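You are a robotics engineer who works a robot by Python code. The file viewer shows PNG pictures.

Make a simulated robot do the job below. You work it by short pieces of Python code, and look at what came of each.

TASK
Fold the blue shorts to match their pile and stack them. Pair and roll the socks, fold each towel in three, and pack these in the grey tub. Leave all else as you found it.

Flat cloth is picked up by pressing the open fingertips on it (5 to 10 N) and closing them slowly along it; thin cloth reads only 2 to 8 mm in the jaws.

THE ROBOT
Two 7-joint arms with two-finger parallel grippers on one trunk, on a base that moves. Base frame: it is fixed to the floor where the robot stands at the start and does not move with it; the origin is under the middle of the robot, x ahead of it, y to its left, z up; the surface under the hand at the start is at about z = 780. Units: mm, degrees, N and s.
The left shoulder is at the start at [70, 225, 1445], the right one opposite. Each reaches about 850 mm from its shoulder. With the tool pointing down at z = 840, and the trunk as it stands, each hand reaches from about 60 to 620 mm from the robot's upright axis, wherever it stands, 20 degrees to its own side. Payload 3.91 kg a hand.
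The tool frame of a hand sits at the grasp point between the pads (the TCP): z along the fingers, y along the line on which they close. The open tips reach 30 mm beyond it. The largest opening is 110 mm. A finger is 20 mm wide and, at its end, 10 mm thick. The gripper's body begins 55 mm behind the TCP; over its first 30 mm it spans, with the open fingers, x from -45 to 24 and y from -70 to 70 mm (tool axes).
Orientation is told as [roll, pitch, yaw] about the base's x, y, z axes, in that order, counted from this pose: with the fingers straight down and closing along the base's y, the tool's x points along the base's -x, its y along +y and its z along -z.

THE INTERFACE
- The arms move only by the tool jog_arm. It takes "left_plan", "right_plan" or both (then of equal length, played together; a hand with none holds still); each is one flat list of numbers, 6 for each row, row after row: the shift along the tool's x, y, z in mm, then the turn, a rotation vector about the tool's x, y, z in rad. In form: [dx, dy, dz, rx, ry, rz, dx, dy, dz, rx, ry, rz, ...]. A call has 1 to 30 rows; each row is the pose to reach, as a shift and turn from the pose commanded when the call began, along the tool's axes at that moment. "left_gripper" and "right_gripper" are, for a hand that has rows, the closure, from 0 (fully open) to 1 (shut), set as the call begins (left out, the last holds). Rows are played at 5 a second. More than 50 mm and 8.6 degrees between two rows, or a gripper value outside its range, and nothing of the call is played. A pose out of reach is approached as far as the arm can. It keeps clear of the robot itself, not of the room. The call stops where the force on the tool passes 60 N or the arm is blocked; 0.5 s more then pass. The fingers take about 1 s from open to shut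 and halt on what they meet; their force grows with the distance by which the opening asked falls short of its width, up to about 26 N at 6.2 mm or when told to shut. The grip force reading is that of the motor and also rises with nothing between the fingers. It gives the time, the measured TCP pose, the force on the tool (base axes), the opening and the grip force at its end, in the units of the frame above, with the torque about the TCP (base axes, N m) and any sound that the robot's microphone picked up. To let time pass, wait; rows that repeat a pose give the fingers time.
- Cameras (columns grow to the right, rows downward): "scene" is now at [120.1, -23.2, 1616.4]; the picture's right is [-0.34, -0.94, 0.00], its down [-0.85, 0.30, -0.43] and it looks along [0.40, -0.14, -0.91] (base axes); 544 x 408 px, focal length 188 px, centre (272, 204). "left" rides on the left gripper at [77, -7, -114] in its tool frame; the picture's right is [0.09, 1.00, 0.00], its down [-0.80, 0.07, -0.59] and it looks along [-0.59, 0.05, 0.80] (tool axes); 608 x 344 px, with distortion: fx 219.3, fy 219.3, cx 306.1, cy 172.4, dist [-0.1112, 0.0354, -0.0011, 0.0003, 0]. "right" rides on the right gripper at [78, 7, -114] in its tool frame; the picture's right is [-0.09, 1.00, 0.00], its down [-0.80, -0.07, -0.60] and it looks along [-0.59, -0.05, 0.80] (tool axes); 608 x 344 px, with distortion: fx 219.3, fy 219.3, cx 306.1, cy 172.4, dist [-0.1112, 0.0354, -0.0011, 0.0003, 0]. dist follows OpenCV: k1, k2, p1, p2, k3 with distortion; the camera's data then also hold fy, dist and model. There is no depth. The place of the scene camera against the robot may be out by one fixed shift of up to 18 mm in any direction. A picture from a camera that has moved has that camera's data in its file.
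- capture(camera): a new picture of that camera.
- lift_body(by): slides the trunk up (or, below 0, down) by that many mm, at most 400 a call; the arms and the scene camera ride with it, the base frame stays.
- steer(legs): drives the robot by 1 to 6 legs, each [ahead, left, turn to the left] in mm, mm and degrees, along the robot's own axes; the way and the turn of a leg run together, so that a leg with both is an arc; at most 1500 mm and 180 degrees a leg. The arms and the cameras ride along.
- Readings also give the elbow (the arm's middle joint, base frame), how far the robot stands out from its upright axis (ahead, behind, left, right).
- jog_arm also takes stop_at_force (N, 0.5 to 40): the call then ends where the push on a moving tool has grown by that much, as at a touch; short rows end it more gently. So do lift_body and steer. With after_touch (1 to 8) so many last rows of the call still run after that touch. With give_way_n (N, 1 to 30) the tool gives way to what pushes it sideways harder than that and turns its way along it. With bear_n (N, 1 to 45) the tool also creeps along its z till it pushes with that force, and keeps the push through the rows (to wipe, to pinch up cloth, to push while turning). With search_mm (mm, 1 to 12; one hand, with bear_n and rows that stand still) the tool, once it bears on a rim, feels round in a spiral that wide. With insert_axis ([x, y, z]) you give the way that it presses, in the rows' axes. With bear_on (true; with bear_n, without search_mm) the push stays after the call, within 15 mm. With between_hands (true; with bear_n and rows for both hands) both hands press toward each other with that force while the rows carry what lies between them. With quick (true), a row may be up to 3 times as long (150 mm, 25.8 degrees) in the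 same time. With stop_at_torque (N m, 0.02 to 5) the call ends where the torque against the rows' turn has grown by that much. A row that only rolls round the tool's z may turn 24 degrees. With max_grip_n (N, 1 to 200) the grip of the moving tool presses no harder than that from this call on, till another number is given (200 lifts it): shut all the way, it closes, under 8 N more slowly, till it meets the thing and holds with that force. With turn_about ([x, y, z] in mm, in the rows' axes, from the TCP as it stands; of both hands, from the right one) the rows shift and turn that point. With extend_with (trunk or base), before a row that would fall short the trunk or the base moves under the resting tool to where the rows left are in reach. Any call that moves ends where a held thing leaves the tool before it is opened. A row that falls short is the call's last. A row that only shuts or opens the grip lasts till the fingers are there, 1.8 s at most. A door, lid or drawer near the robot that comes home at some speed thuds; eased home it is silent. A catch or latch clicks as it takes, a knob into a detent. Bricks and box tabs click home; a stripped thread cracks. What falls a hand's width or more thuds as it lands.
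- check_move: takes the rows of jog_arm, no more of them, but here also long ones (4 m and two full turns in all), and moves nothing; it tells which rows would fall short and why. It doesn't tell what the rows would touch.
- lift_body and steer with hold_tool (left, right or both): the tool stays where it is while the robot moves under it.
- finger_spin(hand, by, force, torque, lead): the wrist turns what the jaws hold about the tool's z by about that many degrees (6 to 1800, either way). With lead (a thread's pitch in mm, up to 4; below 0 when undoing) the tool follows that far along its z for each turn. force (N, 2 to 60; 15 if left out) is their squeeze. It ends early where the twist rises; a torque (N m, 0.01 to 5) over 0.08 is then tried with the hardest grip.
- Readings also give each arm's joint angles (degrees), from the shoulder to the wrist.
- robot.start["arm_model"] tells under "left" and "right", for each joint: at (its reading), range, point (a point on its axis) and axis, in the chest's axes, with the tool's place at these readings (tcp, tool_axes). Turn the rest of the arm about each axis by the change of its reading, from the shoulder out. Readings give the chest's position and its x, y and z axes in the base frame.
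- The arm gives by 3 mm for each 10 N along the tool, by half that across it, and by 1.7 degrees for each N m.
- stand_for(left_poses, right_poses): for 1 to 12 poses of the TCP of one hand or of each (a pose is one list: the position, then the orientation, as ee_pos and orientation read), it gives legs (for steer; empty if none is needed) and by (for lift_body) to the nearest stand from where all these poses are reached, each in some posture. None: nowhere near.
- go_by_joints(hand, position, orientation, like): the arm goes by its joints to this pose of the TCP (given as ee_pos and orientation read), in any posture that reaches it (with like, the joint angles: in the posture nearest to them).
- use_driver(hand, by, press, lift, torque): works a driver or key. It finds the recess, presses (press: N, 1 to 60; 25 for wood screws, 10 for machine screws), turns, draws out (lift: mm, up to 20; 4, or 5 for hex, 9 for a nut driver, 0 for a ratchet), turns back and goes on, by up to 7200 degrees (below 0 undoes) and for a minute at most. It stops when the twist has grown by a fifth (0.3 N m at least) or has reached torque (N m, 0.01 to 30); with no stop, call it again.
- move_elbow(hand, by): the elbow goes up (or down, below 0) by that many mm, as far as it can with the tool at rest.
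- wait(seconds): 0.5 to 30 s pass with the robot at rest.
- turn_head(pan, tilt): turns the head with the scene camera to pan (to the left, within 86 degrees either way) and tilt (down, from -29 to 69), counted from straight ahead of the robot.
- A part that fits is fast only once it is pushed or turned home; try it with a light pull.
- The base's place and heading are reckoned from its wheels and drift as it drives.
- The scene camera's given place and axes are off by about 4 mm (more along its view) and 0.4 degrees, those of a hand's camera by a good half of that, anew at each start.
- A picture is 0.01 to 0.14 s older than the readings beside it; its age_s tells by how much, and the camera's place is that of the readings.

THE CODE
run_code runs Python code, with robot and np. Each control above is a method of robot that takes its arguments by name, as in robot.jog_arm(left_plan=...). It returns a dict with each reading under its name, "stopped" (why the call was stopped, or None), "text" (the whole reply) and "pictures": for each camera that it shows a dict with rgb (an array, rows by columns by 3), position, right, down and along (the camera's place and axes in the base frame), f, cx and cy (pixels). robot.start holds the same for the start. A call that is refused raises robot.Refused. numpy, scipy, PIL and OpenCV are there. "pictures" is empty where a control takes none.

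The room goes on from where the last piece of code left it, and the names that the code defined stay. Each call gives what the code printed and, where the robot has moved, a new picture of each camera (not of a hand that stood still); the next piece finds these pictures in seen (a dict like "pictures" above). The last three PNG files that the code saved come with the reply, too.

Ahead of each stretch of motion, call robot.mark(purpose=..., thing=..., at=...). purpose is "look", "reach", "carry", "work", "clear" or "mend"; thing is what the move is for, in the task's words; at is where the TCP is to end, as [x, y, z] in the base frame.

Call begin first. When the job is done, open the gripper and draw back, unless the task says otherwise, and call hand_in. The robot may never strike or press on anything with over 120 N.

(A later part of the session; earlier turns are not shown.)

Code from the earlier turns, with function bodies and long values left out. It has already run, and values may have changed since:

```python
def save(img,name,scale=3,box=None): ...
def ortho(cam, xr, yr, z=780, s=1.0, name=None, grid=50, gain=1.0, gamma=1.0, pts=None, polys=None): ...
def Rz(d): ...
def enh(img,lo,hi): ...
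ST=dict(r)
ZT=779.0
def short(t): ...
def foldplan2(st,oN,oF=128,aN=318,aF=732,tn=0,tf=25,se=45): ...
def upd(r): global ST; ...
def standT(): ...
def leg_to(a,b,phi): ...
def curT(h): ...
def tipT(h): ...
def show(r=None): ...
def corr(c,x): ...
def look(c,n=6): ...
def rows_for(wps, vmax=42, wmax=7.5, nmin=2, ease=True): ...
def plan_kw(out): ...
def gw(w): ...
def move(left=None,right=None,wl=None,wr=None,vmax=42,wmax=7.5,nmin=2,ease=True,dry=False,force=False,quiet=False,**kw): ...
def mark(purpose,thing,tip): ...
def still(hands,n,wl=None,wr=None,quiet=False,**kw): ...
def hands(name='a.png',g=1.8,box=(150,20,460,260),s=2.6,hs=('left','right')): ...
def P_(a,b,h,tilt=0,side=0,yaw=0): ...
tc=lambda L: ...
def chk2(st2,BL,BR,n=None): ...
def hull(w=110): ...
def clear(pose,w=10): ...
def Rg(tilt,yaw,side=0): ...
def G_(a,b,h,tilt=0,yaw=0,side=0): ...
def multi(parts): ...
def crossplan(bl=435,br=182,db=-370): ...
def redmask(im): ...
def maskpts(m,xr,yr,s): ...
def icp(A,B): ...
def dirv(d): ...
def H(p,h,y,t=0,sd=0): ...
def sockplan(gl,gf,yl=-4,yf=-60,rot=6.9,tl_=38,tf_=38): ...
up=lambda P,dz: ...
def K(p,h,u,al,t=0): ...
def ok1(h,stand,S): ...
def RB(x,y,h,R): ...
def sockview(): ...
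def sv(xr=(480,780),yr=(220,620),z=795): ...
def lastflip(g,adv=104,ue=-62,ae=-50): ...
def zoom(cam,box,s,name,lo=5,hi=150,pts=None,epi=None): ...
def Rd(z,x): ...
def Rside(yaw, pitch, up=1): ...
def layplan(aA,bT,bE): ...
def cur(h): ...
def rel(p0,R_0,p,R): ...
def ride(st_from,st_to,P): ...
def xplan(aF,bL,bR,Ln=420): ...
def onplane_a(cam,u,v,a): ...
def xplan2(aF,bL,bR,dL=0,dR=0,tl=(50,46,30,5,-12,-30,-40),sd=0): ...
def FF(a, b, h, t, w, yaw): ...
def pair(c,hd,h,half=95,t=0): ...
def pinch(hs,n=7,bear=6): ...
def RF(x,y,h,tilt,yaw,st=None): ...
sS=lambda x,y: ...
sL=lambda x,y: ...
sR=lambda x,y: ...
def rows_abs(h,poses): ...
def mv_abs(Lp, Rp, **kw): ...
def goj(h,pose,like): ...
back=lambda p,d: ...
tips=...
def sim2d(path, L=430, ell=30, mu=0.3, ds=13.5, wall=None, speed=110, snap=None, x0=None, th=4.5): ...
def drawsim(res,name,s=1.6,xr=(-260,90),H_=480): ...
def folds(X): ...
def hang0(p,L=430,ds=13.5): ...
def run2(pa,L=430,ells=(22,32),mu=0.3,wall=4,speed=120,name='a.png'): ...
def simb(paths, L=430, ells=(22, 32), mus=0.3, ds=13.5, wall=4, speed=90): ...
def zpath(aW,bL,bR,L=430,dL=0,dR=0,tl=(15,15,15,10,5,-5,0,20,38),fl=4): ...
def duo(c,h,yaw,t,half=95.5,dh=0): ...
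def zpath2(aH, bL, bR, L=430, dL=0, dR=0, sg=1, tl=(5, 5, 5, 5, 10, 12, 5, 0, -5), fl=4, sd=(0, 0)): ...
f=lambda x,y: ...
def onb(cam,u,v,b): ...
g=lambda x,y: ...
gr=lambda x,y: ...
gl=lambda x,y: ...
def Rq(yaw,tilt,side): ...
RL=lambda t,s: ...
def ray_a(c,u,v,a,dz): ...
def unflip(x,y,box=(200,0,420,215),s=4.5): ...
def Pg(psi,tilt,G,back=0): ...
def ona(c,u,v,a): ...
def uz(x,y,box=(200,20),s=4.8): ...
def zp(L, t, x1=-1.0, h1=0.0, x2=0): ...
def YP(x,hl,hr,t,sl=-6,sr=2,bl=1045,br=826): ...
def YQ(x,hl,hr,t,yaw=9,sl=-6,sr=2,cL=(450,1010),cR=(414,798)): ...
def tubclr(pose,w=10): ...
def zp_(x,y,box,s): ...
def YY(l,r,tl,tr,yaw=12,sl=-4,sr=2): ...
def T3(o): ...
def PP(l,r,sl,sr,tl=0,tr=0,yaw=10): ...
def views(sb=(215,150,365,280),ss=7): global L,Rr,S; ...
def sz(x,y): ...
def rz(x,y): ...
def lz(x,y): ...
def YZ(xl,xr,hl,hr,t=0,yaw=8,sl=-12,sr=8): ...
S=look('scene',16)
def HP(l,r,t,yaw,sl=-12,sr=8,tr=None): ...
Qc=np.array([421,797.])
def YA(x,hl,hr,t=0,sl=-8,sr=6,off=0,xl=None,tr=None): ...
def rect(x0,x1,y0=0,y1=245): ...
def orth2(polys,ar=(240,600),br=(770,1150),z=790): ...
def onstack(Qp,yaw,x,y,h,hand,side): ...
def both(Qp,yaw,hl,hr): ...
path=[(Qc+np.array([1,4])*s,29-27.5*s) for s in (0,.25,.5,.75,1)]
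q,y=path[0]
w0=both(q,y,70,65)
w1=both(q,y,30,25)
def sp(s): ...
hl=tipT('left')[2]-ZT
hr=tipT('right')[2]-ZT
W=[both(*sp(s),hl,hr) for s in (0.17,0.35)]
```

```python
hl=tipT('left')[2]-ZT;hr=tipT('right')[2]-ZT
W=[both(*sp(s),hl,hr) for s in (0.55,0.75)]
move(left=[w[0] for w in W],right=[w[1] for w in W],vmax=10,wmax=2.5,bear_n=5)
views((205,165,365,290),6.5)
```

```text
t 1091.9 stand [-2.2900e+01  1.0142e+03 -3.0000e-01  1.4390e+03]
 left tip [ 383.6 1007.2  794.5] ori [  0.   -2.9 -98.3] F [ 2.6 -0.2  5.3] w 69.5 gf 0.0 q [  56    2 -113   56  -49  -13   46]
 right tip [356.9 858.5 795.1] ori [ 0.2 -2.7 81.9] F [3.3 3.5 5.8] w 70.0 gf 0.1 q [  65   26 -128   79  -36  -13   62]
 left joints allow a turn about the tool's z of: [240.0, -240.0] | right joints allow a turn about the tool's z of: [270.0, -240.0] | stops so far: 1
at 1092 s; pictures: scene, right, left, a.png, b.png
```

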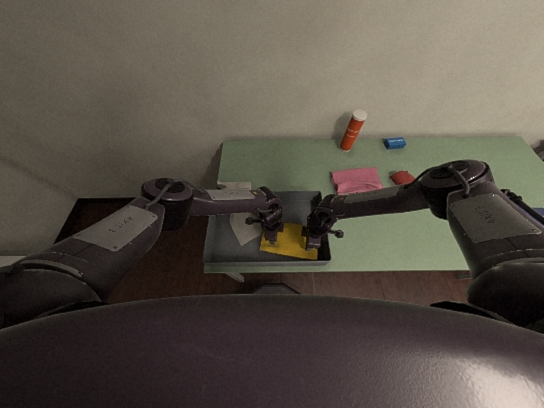

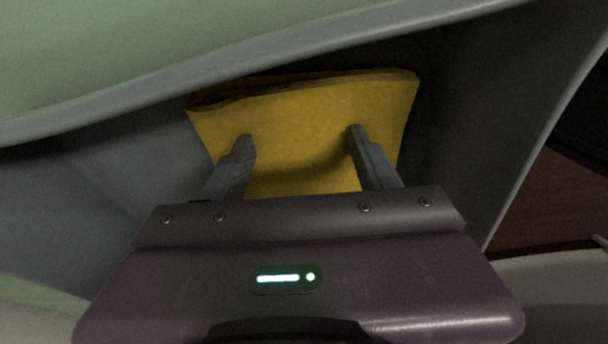

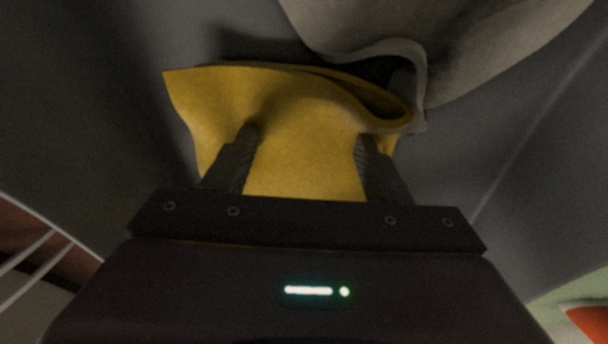

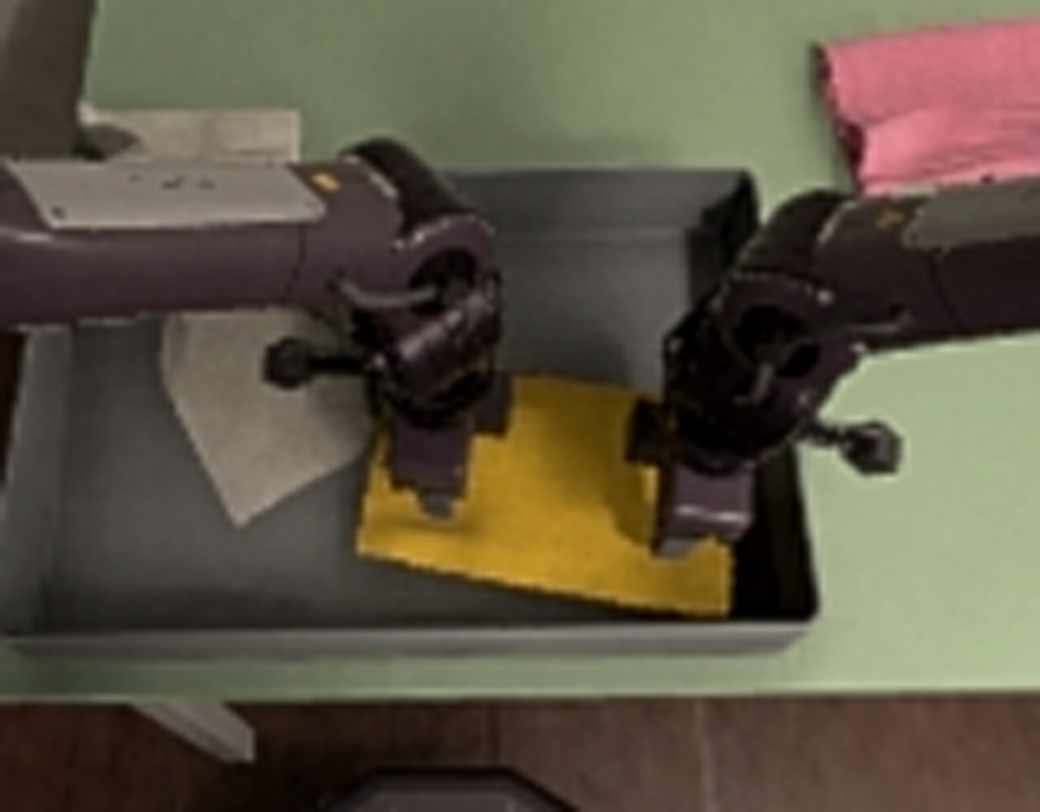

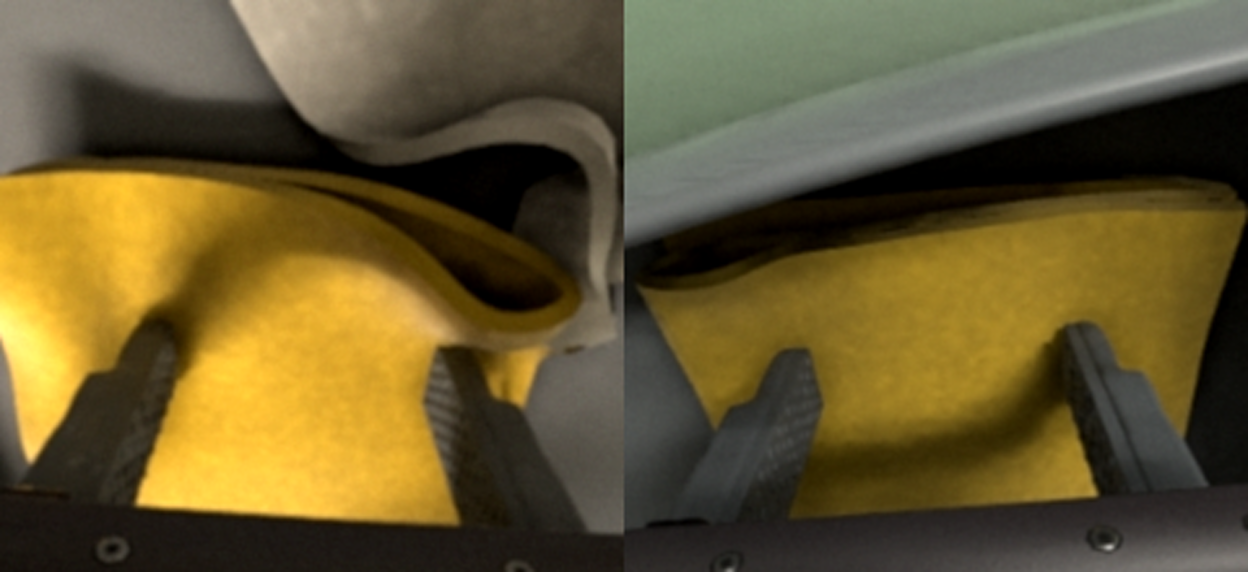

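```python
hl=tipT('left')[2]-ZT;hr=tipT('right')[2]-ZT
W=[both((420,801),4,hl,hr),both((416,801),0,hl,hr)]
print([ (tubclr(w[0],70),tubclr(w[1],70)) for w in W])
move(left=[w[0] for w in W],right=[w[1] for w in W],vmax=10,wmax=2.5,bear_n=5)
w0=both((416,801),0,70,70)
pl=([360,1120,ZT+260],Rg(5,-90,-6));pr=([340,800,ZT+250],Rg(5,90,4))
mark('clear','yellow towel',pl[0])
move(left=[w0[0],pl],right=[w0[1],pr],vmax=35)
views((205,165,365,290),6.5)
ortho(S,(240,720),(760,1330),783,1.8,'c.png',50,1.5);
```

```text
[(31.5, 16.5), (16.0, 11.0)]
t 1093.6 stand [-2.2900e+01  1.0142e+03 -3.0000e-01  1.4389e+03]
 left tip [ 347.7 1001.4  794.5] ori [ -0.1  -3.1 -90.1] F [ 0.7 -0.8  7.1] w 69.5 gf 0.0 q [  53    5 -111   63  -49  -21   56]
 right tip [342.5 848.8 795.6] ori [ 0.  -3.1 90. ] F [0.7 1.7 5.1] w 70.0 gf 0.0 q [  66   27 -131   82  -33  -13   55]
 left joints allow a turn about the tool's z of: [250.0, -240.0] | right joints allow a turn about the tool's z of: [280.0, -230.0] | stops so far: 1
t 1097.0 stand [-2.2900e+01  1.0142e+03 -3.0000e-01  1.4390e+03]
 left tip [ 359.5 1118.5 1035.7] ori [  4.9  -6.  -90.4] F [ 0.2 -0.6 -1.9] w 69.5 gf 0.1 q [ 74  43 -96 118 -73 -20  71]
 right tip [ 338.2  799.4 1026.3] ori [-4.9 -3.9 90.3] F [ 1.9  0.7 -0.9] w 70.2 gf 0.1 q [  90   61 -117  125  -61  -18   59]
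 left joints allow a turn about the tool's z of: [260.0, -100.0] | right joints allow a turn about the tool's z of: [110.0, -230.0] | stops so far: 1
at 1097 s; pictures: scene, right, left, a.png, b.png, c.png
```

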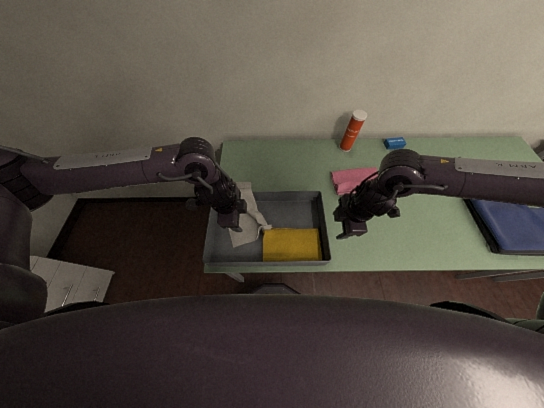

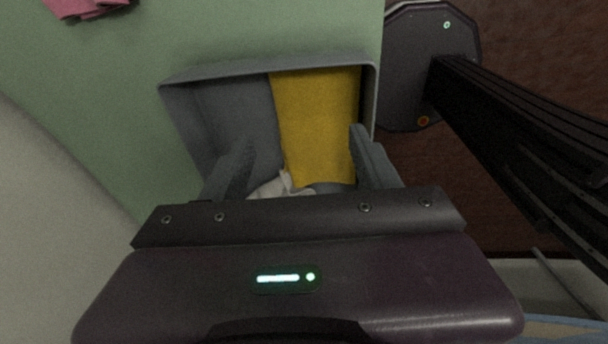

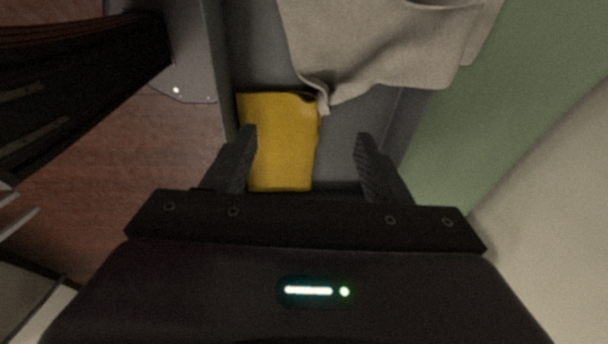

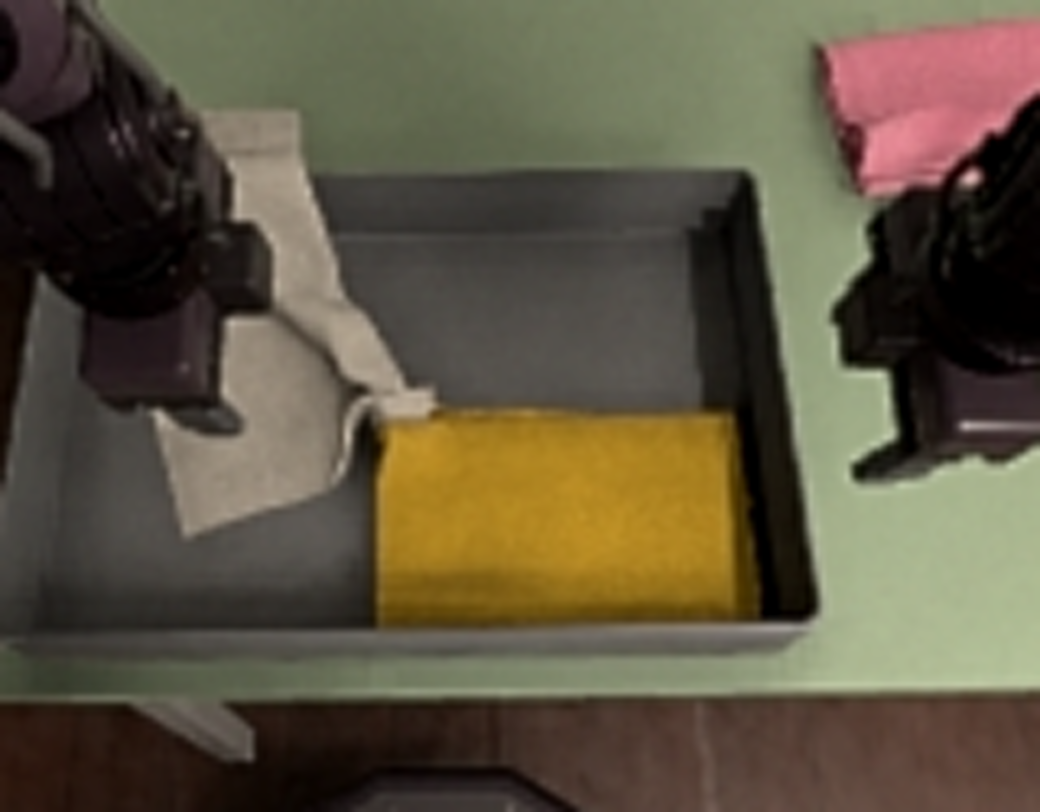

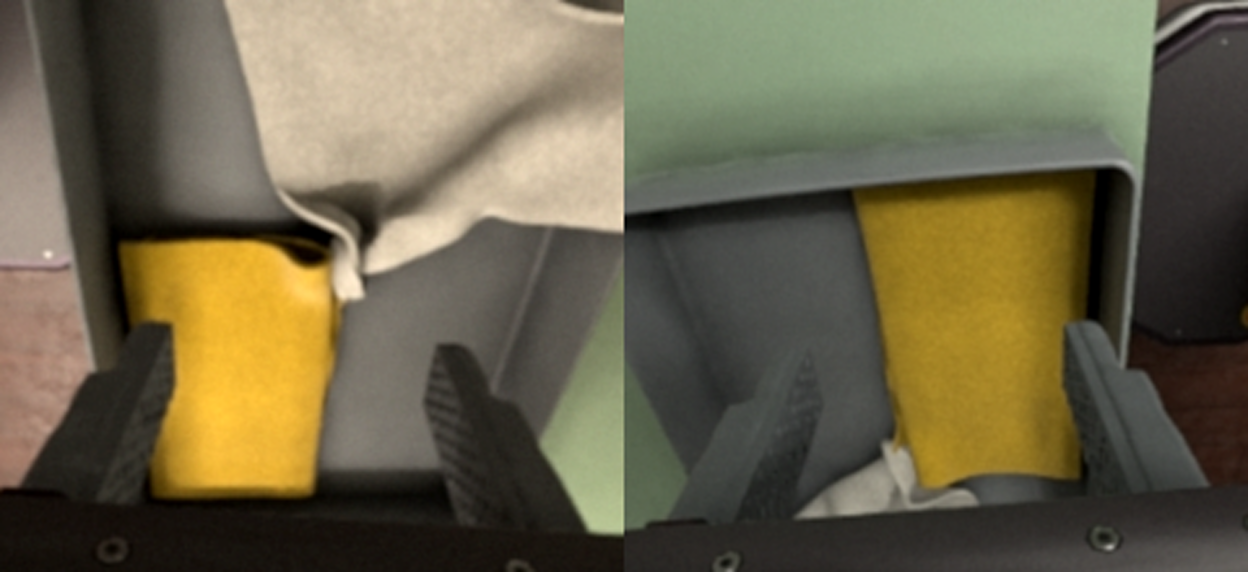

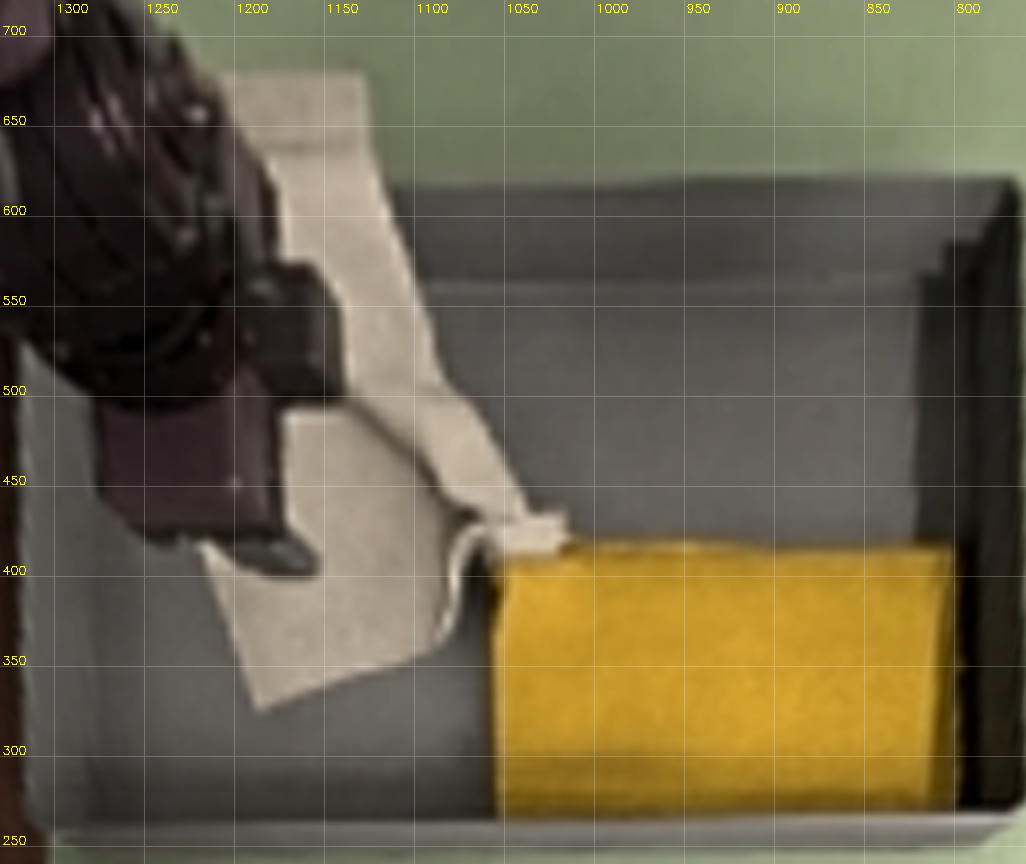

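```python
mark('reach','white towel',[664,1280,ZT+10])
upd(robot.steer(legs=[leg_to(82,1047,7.5)]));print(standT())
pl=([625,1262,ZT+240],Rg(8,-90,-4));pr=([470,860,ZT+330],Rg(5,90,8))
move(left=[pl],right=[pr],wl=36,wr=36,vmax=42,quiet=True)
upd(robot.lift_body(by=-115));print(standT(),tipT('left')-[0,0,ZT],tipT('right')-[0,0,ZT])
L=look('left',12);S=look('scene',12)
save(enh(L['rgb'],5,170),'a.png',2)
ortho(L,(520,760),(1060,1360),783,3.4,'b.png',20,1.5);
ortho(S,(260,760),(960,1360),783,2,'c.png',50,1.4);
```

```text
(np.float64(68.52709999242501), np.float64(1042.0105213320198), 7.0, 1439.0)
(np.float64(68.3343739017833), np.float64(1041.9570736568044), 7.0, 1322.2) [ 625.23698844 1261.21421803  125.86432524] [469.47848721 859.71967206 216.01687344]
at 1105 s; pictures: scene, right, left, a.png, b.png, c.png
```

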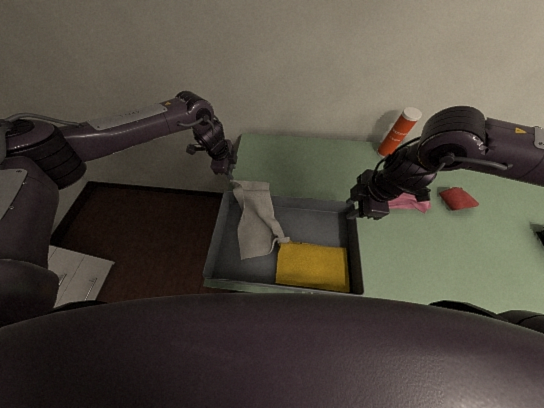

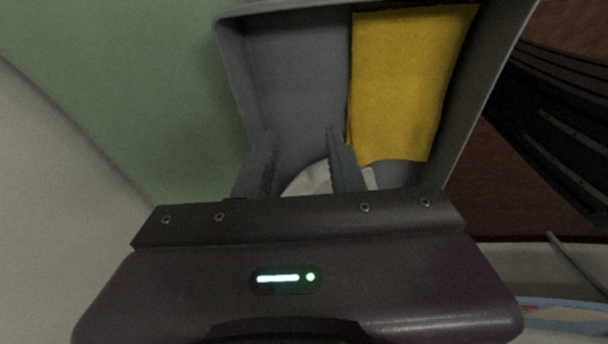

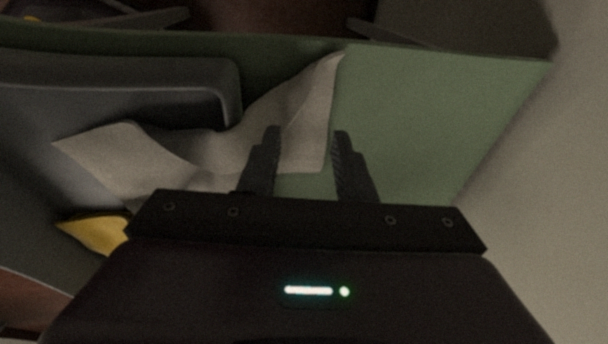

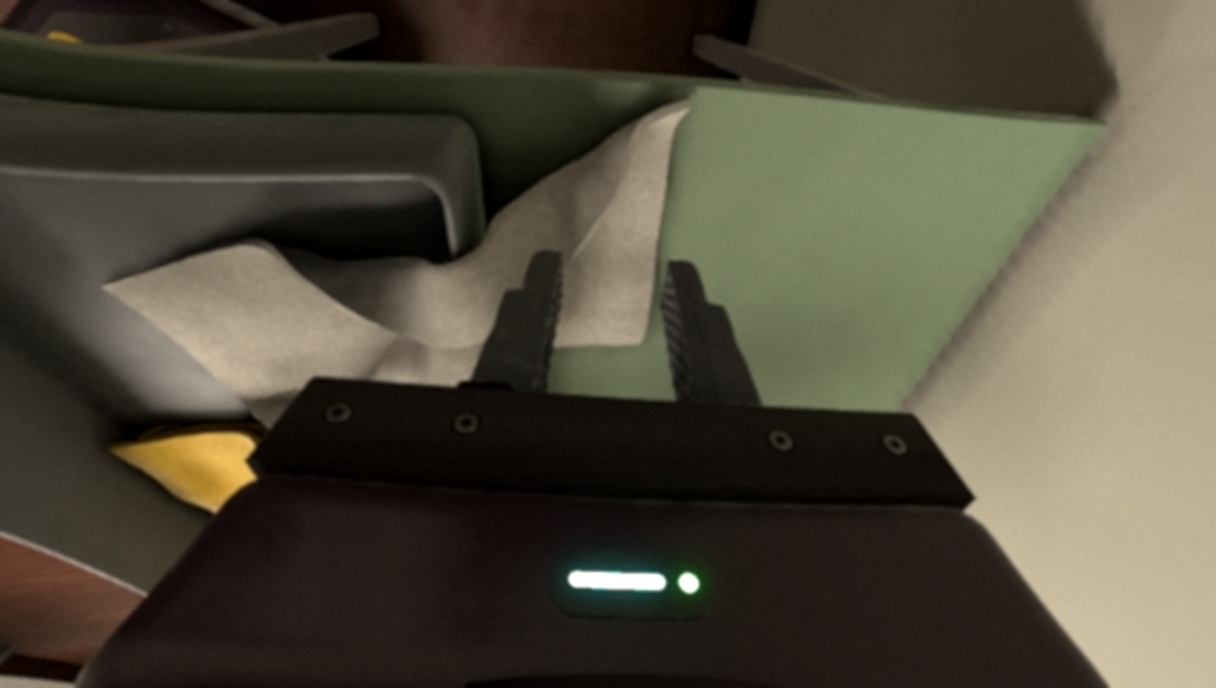

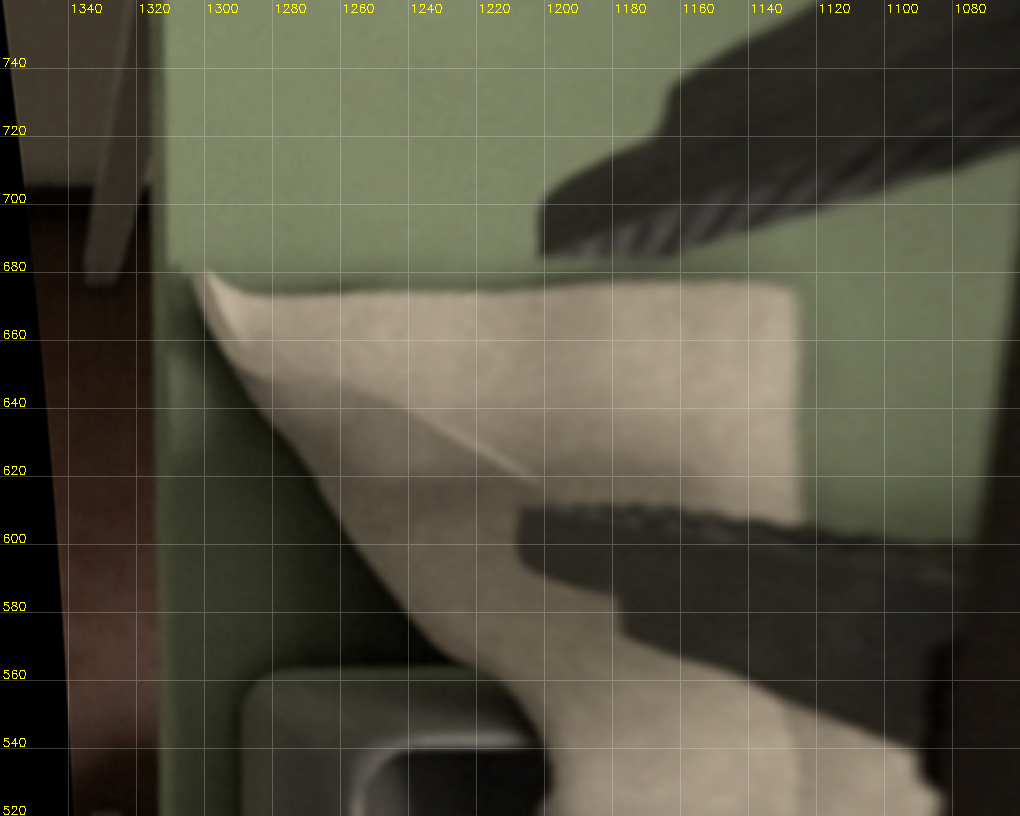

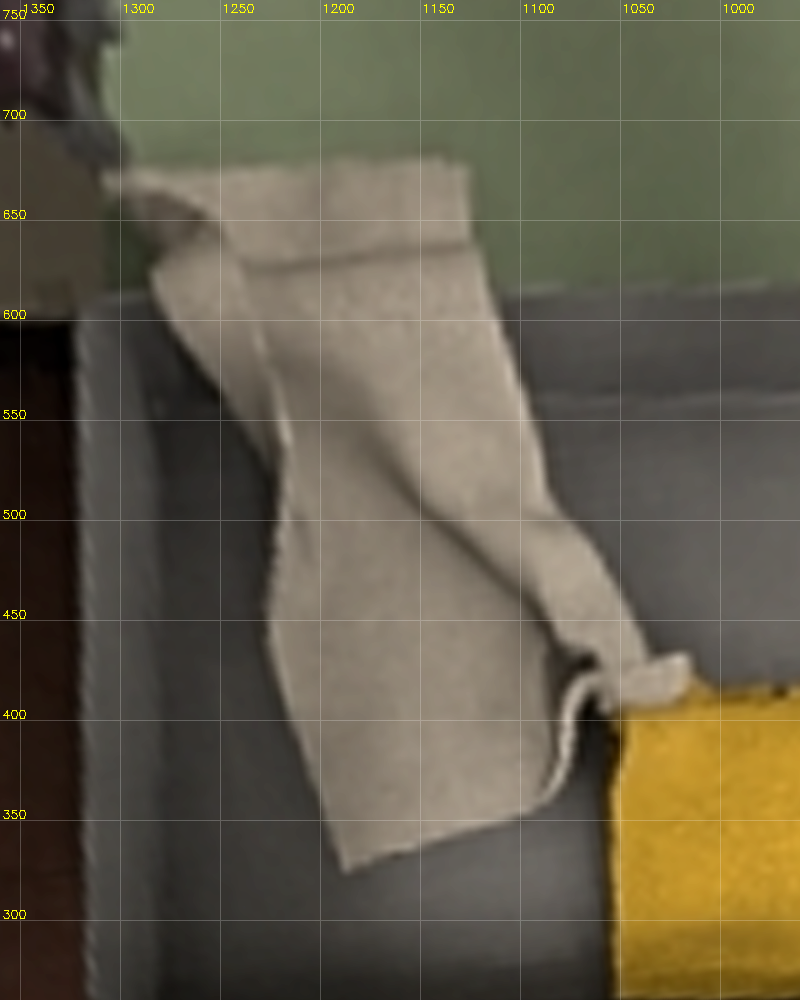

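```python
print(ST['text'][:300])
for t,s in ((-4,0),(0,0),(2,-4)):
    print(t,s,end=' ');move(left=[([663,1275,ZT+40],Rg(t,-90,s)),([663,1275,ZT+2],Rg(t,-90,s))],dry=True)
```

```text
t: 1104.8
left_ee_pos: [936.1, 1051.4, 934.5]
left_orientation: [8.0, -4.0, -106.0]
left_wrist_force: [-1.2, -1.6, 0.0]
left_torque: [0.15, 0.08, 0.08]
left_grip_width: 35.6
left_grip_force: 0.0
left_joint angles: [79.7, 31.2, -97.5, 74.3, -66.3, -6.5, 35.1]
left_elbow: [727.0, 1294.0, 1272.0]
right
-4 0 rows 5 every row is in reach
0 0 rows 5 every row is in reach
2 -4 rows 5 every row is in reach
at 1105 s; pictures: scene
```

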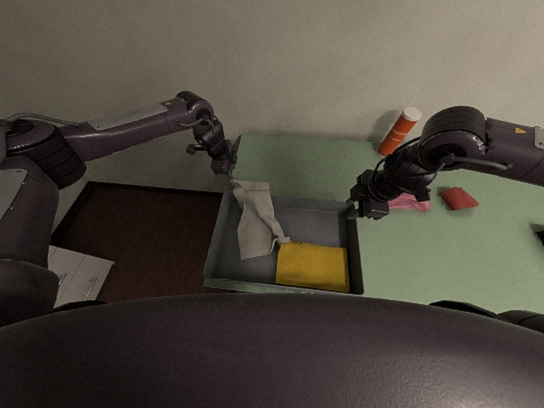

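```python
mark('reach','white towel',[663,1275,ZT+5])
move(left=[([660,1274,ZT+70],Rg(0,-90,-1)),([663,1275,ZT+32],Rg(-3,-90,0))],wl=32,vmax=25)
L=look('left',10)
tp=tips((np.array([663,1275,ZT+4]),Rg(-3,-90,0)),32)
zoom(L,(200,40,420,200),5,'a.png',5,170,pts=tp)
ortho(L,(600,720),(1200,1330),783,8,'b.png',10,1.5,pts=tp);
```

```text
t 1106.9 stand [  68.3 1042.     7.  1322.2]
 left tip [ 665.  1274.3  810. ] ori [ -3.2   0.2 -90.1] F [-1.2 -1.  -1.7] w 31.7 gf 0.1 q [  71   -6 -144   13  -54   42   35]
 right tip [470.  859.4 994.5] ori [-5.1 -8.1 90.7] F [ 3.2  0.5 -0.7] w 36.1 gf 0.1 q [ 101   70 -111  130  -70   -5   65]
 left joints allow a turn about the tool's z of: [210.0, -130.0] | stops so far: 2
at 1107 s; pictures: scene, left, a.png, b.png
```

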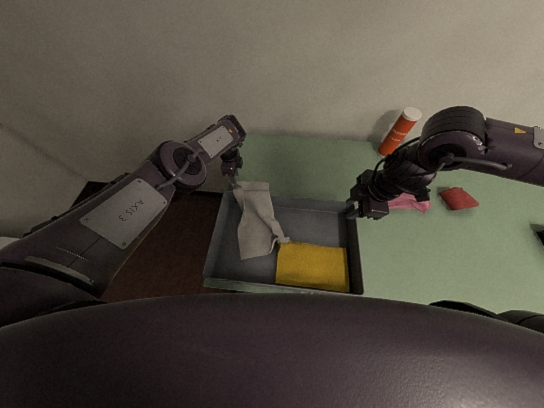

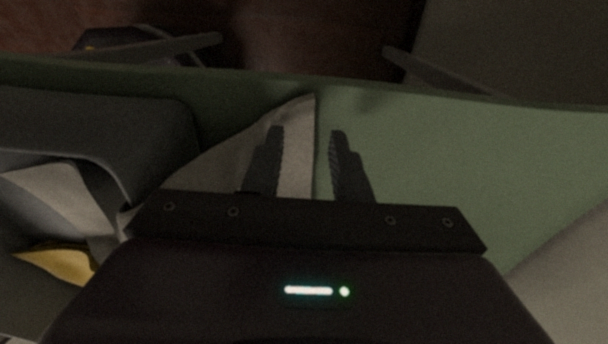

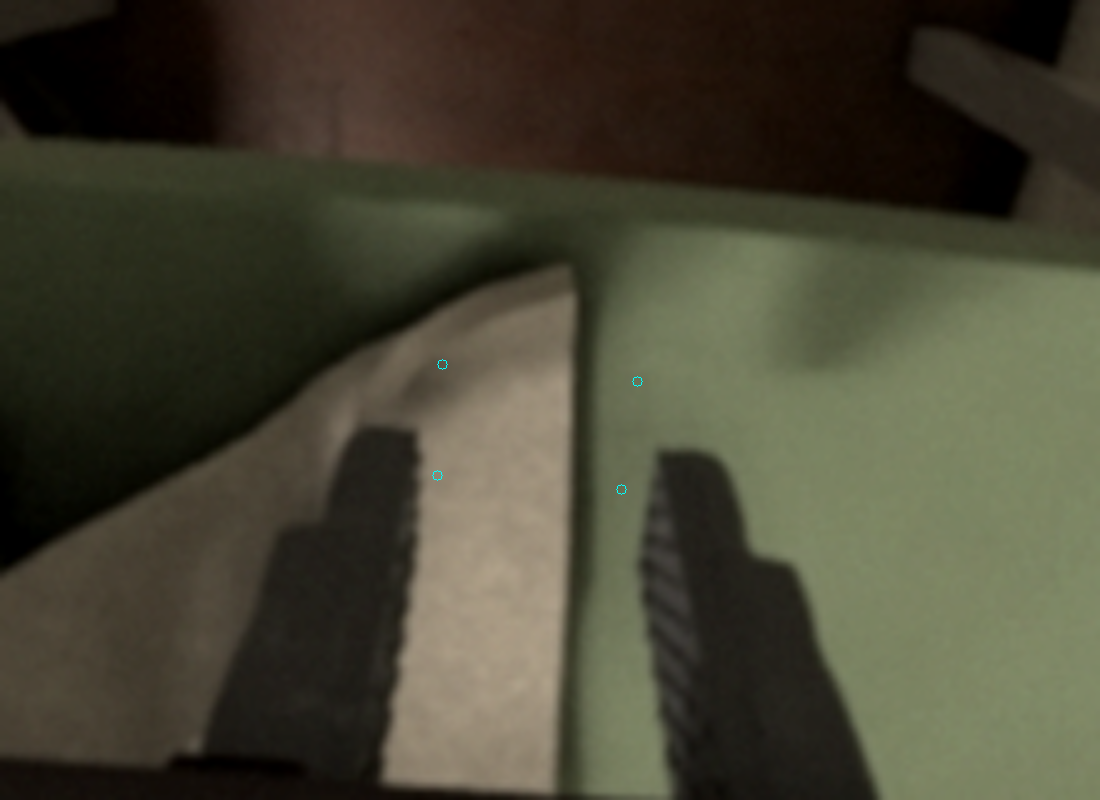

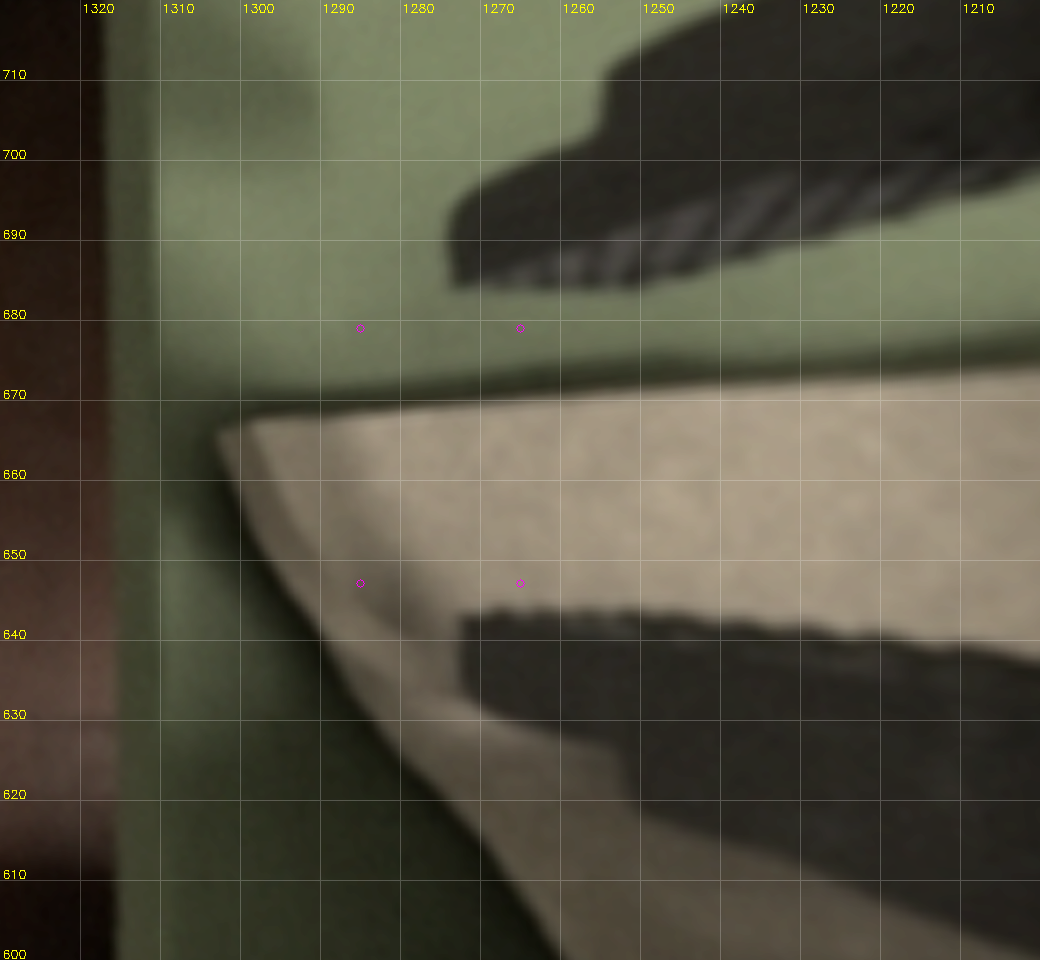

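```python
r=upd(robot.lift_body(by=-45,hold_tool='left'));print(r['stopped'],standT(),tipT('left')-[0,0,ZT])
move(left=[([659,1275,ZT+9],Rg(-4,-90,0))],vmax=10,quiet=True)
pinch(['left'],n=7,bear=5.5)
L=look('left',10);zoom(L,(200,40,420,200),5,'a.png',5,170);
```

```text
None (np.float64(68.3343739017833), np.float64(1041.9570736568044), 7.0, 1280.8) [ 665.13334647 1274.23207615   31.24408239]
t 1113.3 stand [  68.3 1042.     7.  1280.8]
 left tip [ 658.6 1275.4  784.1] ori [ -4.2  -0.1 -89.7] F [-1.9  0.8  5.5] w 2.9 gf 25.3 q [  74   -4 -136   17  -61   37   29]
 right tip [469.7 859.2 949.8] ori [-5.1 -8.1 90.7] F [ 1.5  0.9 -0.1] w 36.1 gf 0.1 q [  99   70 -109  130  -70   -6   64]
 left joints allow a turn about the tool's z of: [220.0, -140.0] | stops so far: 2
at 1113 s; pictures: scene, right, left, a.png
```

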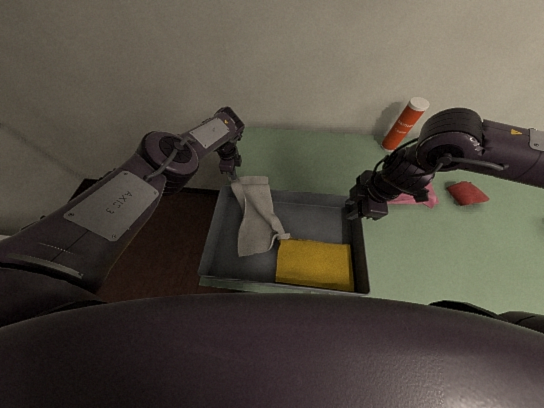

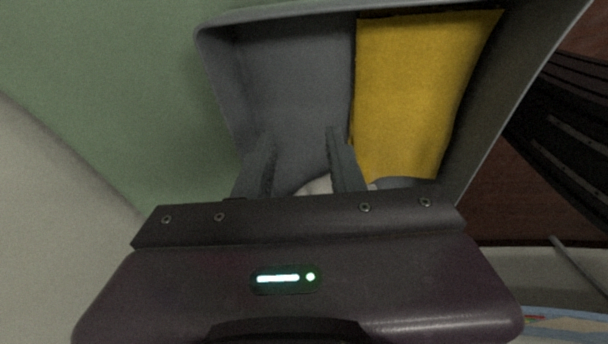

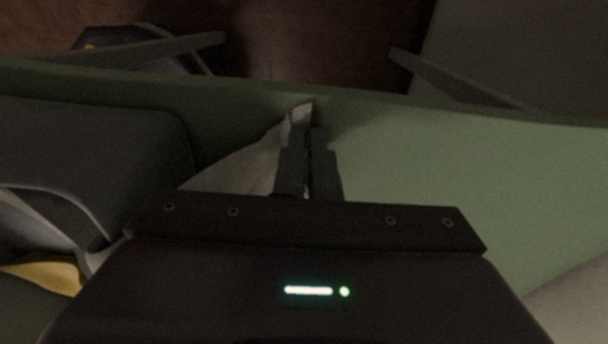

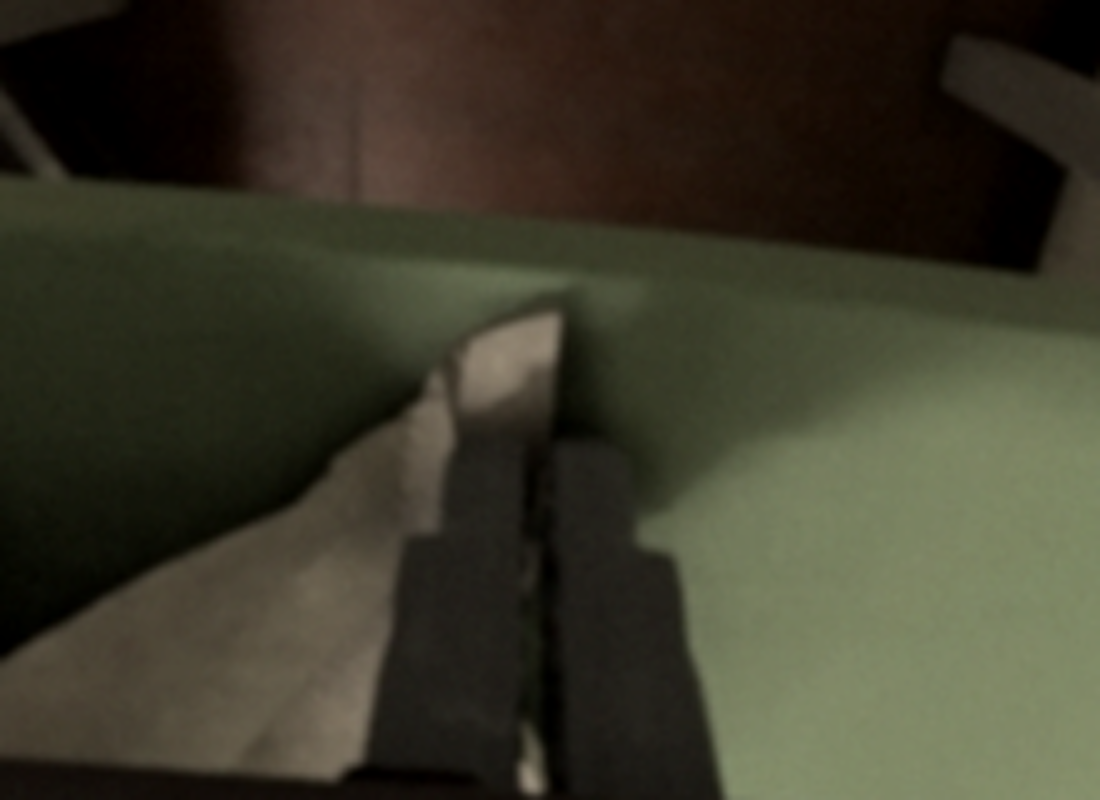

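```python
mark('work','white towel',[650,1270,ZT+60])
move(left=[([652,1272,ZT+50],Rg(-2,-90,0))],vmax=14)
L=look('left',10);zoom(L,(200,40,420,200),5,'a.png',5,170)
S=look('scene',10);zoom(S,(200,150,320,270),8,'b.png',5,170);
```

```text
t 1114.7 stand [  68.3 1042.     7.  1280.8]
 left tip [ 650.2 1272.   826.8] ori [ -1.5   0.1 -90.2] F [-0.1 -1.8 -2.3] w 2.4 gf 25.8 q [  82   12 -114   44  -67   13   30]
 right tip [470.  859.6 949.8] ori [-5.1 -8.1 90.7] F [ 2.2 -0.1 -1.9] w 36.1 gf 0.0 q [  99   70 -109  130  -70   -6   64]
 left joints allow a turn about the tool's z of: [220.0, -160.0] | stops so far: 2
at 1115 s; pictures: scene, left, a.png, b.png
```

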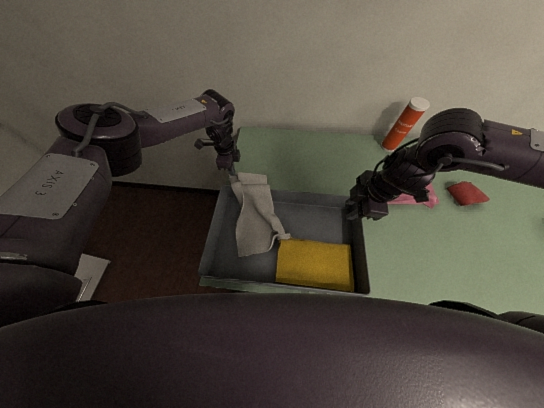

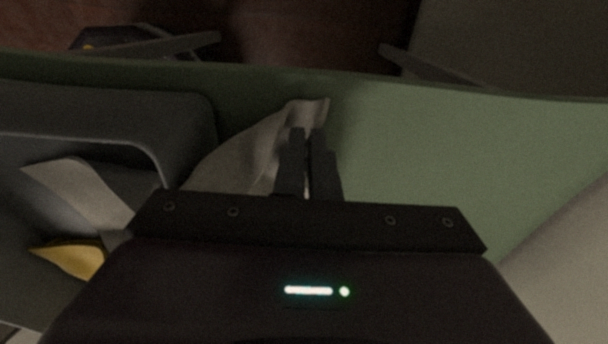

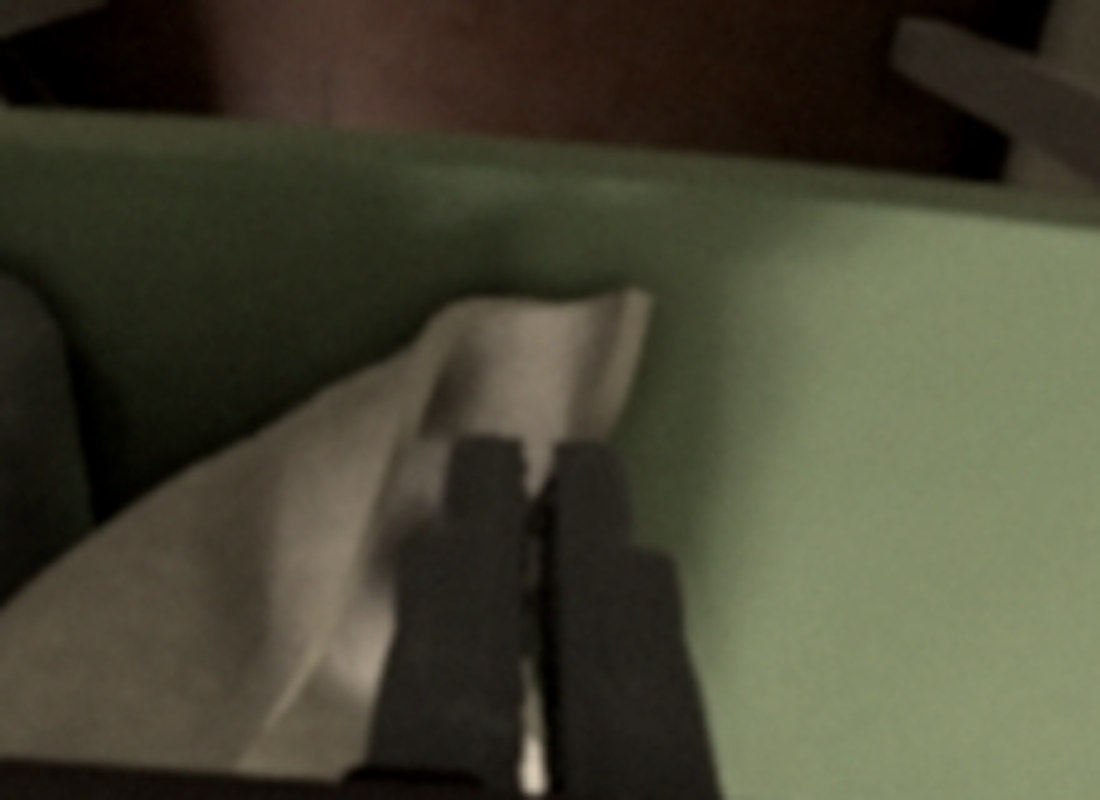

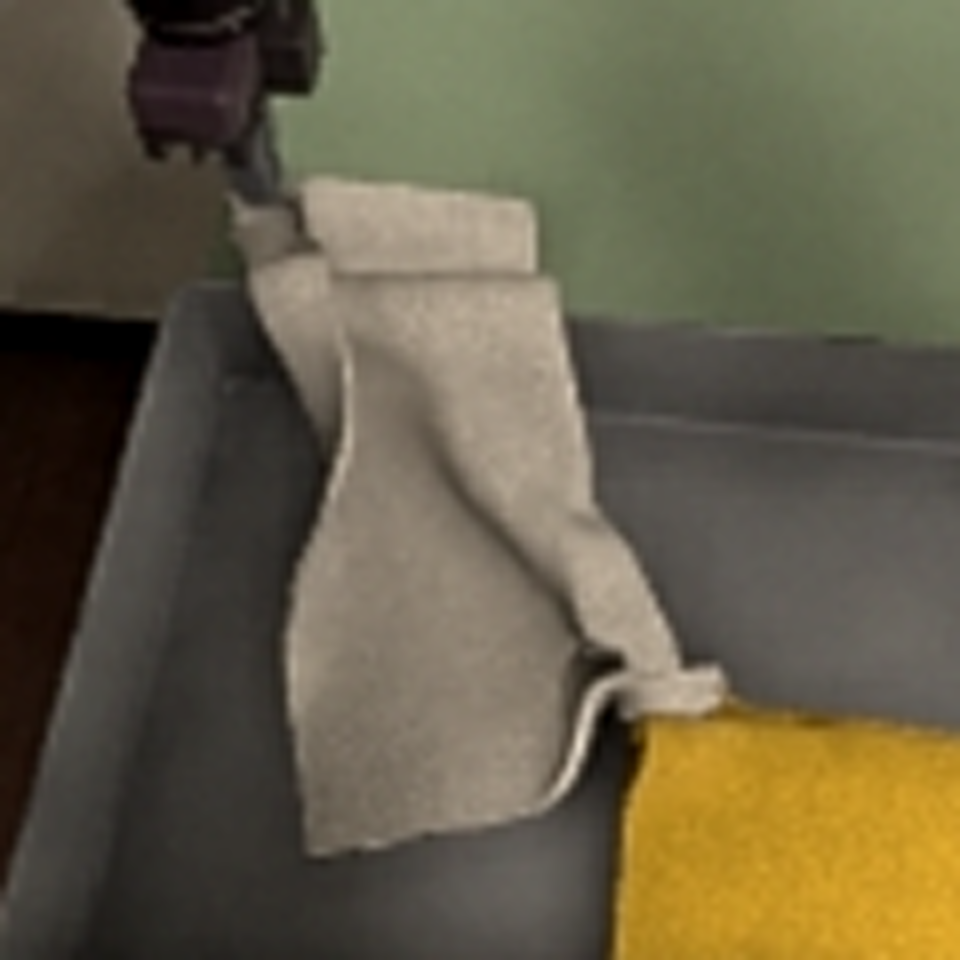

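```python
mark('work','white towel',[470,1130,ZT+390])
r=upd(robot.lift_body(by=155));print(r['stopped'],standT(),tipT('left')-[0,0,ZT],ST['left_grip_width'])
pl=([470,1130,ZT+392],Rg(0,-90,-8))
pr=([450,900,ZT+290],Rg(0,90,58))
move(left=[([560,1205,ZT+320],Rg(0,-90,-5)),pl],right=[([460,880,ZT+310],Rg(2,90,33)),pr],vmax=25)
L=look('left',8);S=look('scene',10);Rr=look('right',8)
zoom(S,(190,130,340,290),6.5,'a.png',5,190)
zoom(Rr,(150,0,450,220),4,'b.png',5,200)
zoom(L,(150,0,450,220),4,'c.png',5,170);
```

```text
None (np.float64(68.3343739017833), np.float64(1041.9570736568044), 7.0, 1435.0) [ 650.19539057 1271.37492749  202.01174222] 2.4
t 1120.9 stand [  68.3 1042.     7.  1433.3]
 left tip [ 469.3 1130.9 1172.6] ori [ -0.2  -7.9 -89.7] F [-0.9 -1.1 -3.3] w 2.4 gf 26.3 q [ 108   30 -104  114  -71   14   79]
 right tip [ 449.9  900.3 1069.7] ori [ -0.2 -58.   90.2] F [ 0.6 -0.4 -0.3] w 36.1 gf 0.1 q [  80   85 -119  115  -22   33   36]
 left joints allow a turn about the tool's z of: [270.0, -90.0] | right joints allow a turn about the tool's z of: [130.0, -210.0] | stops so far: 2
at 1122 s; pictures: scene, right, left, a.png, b.png, c.png
```

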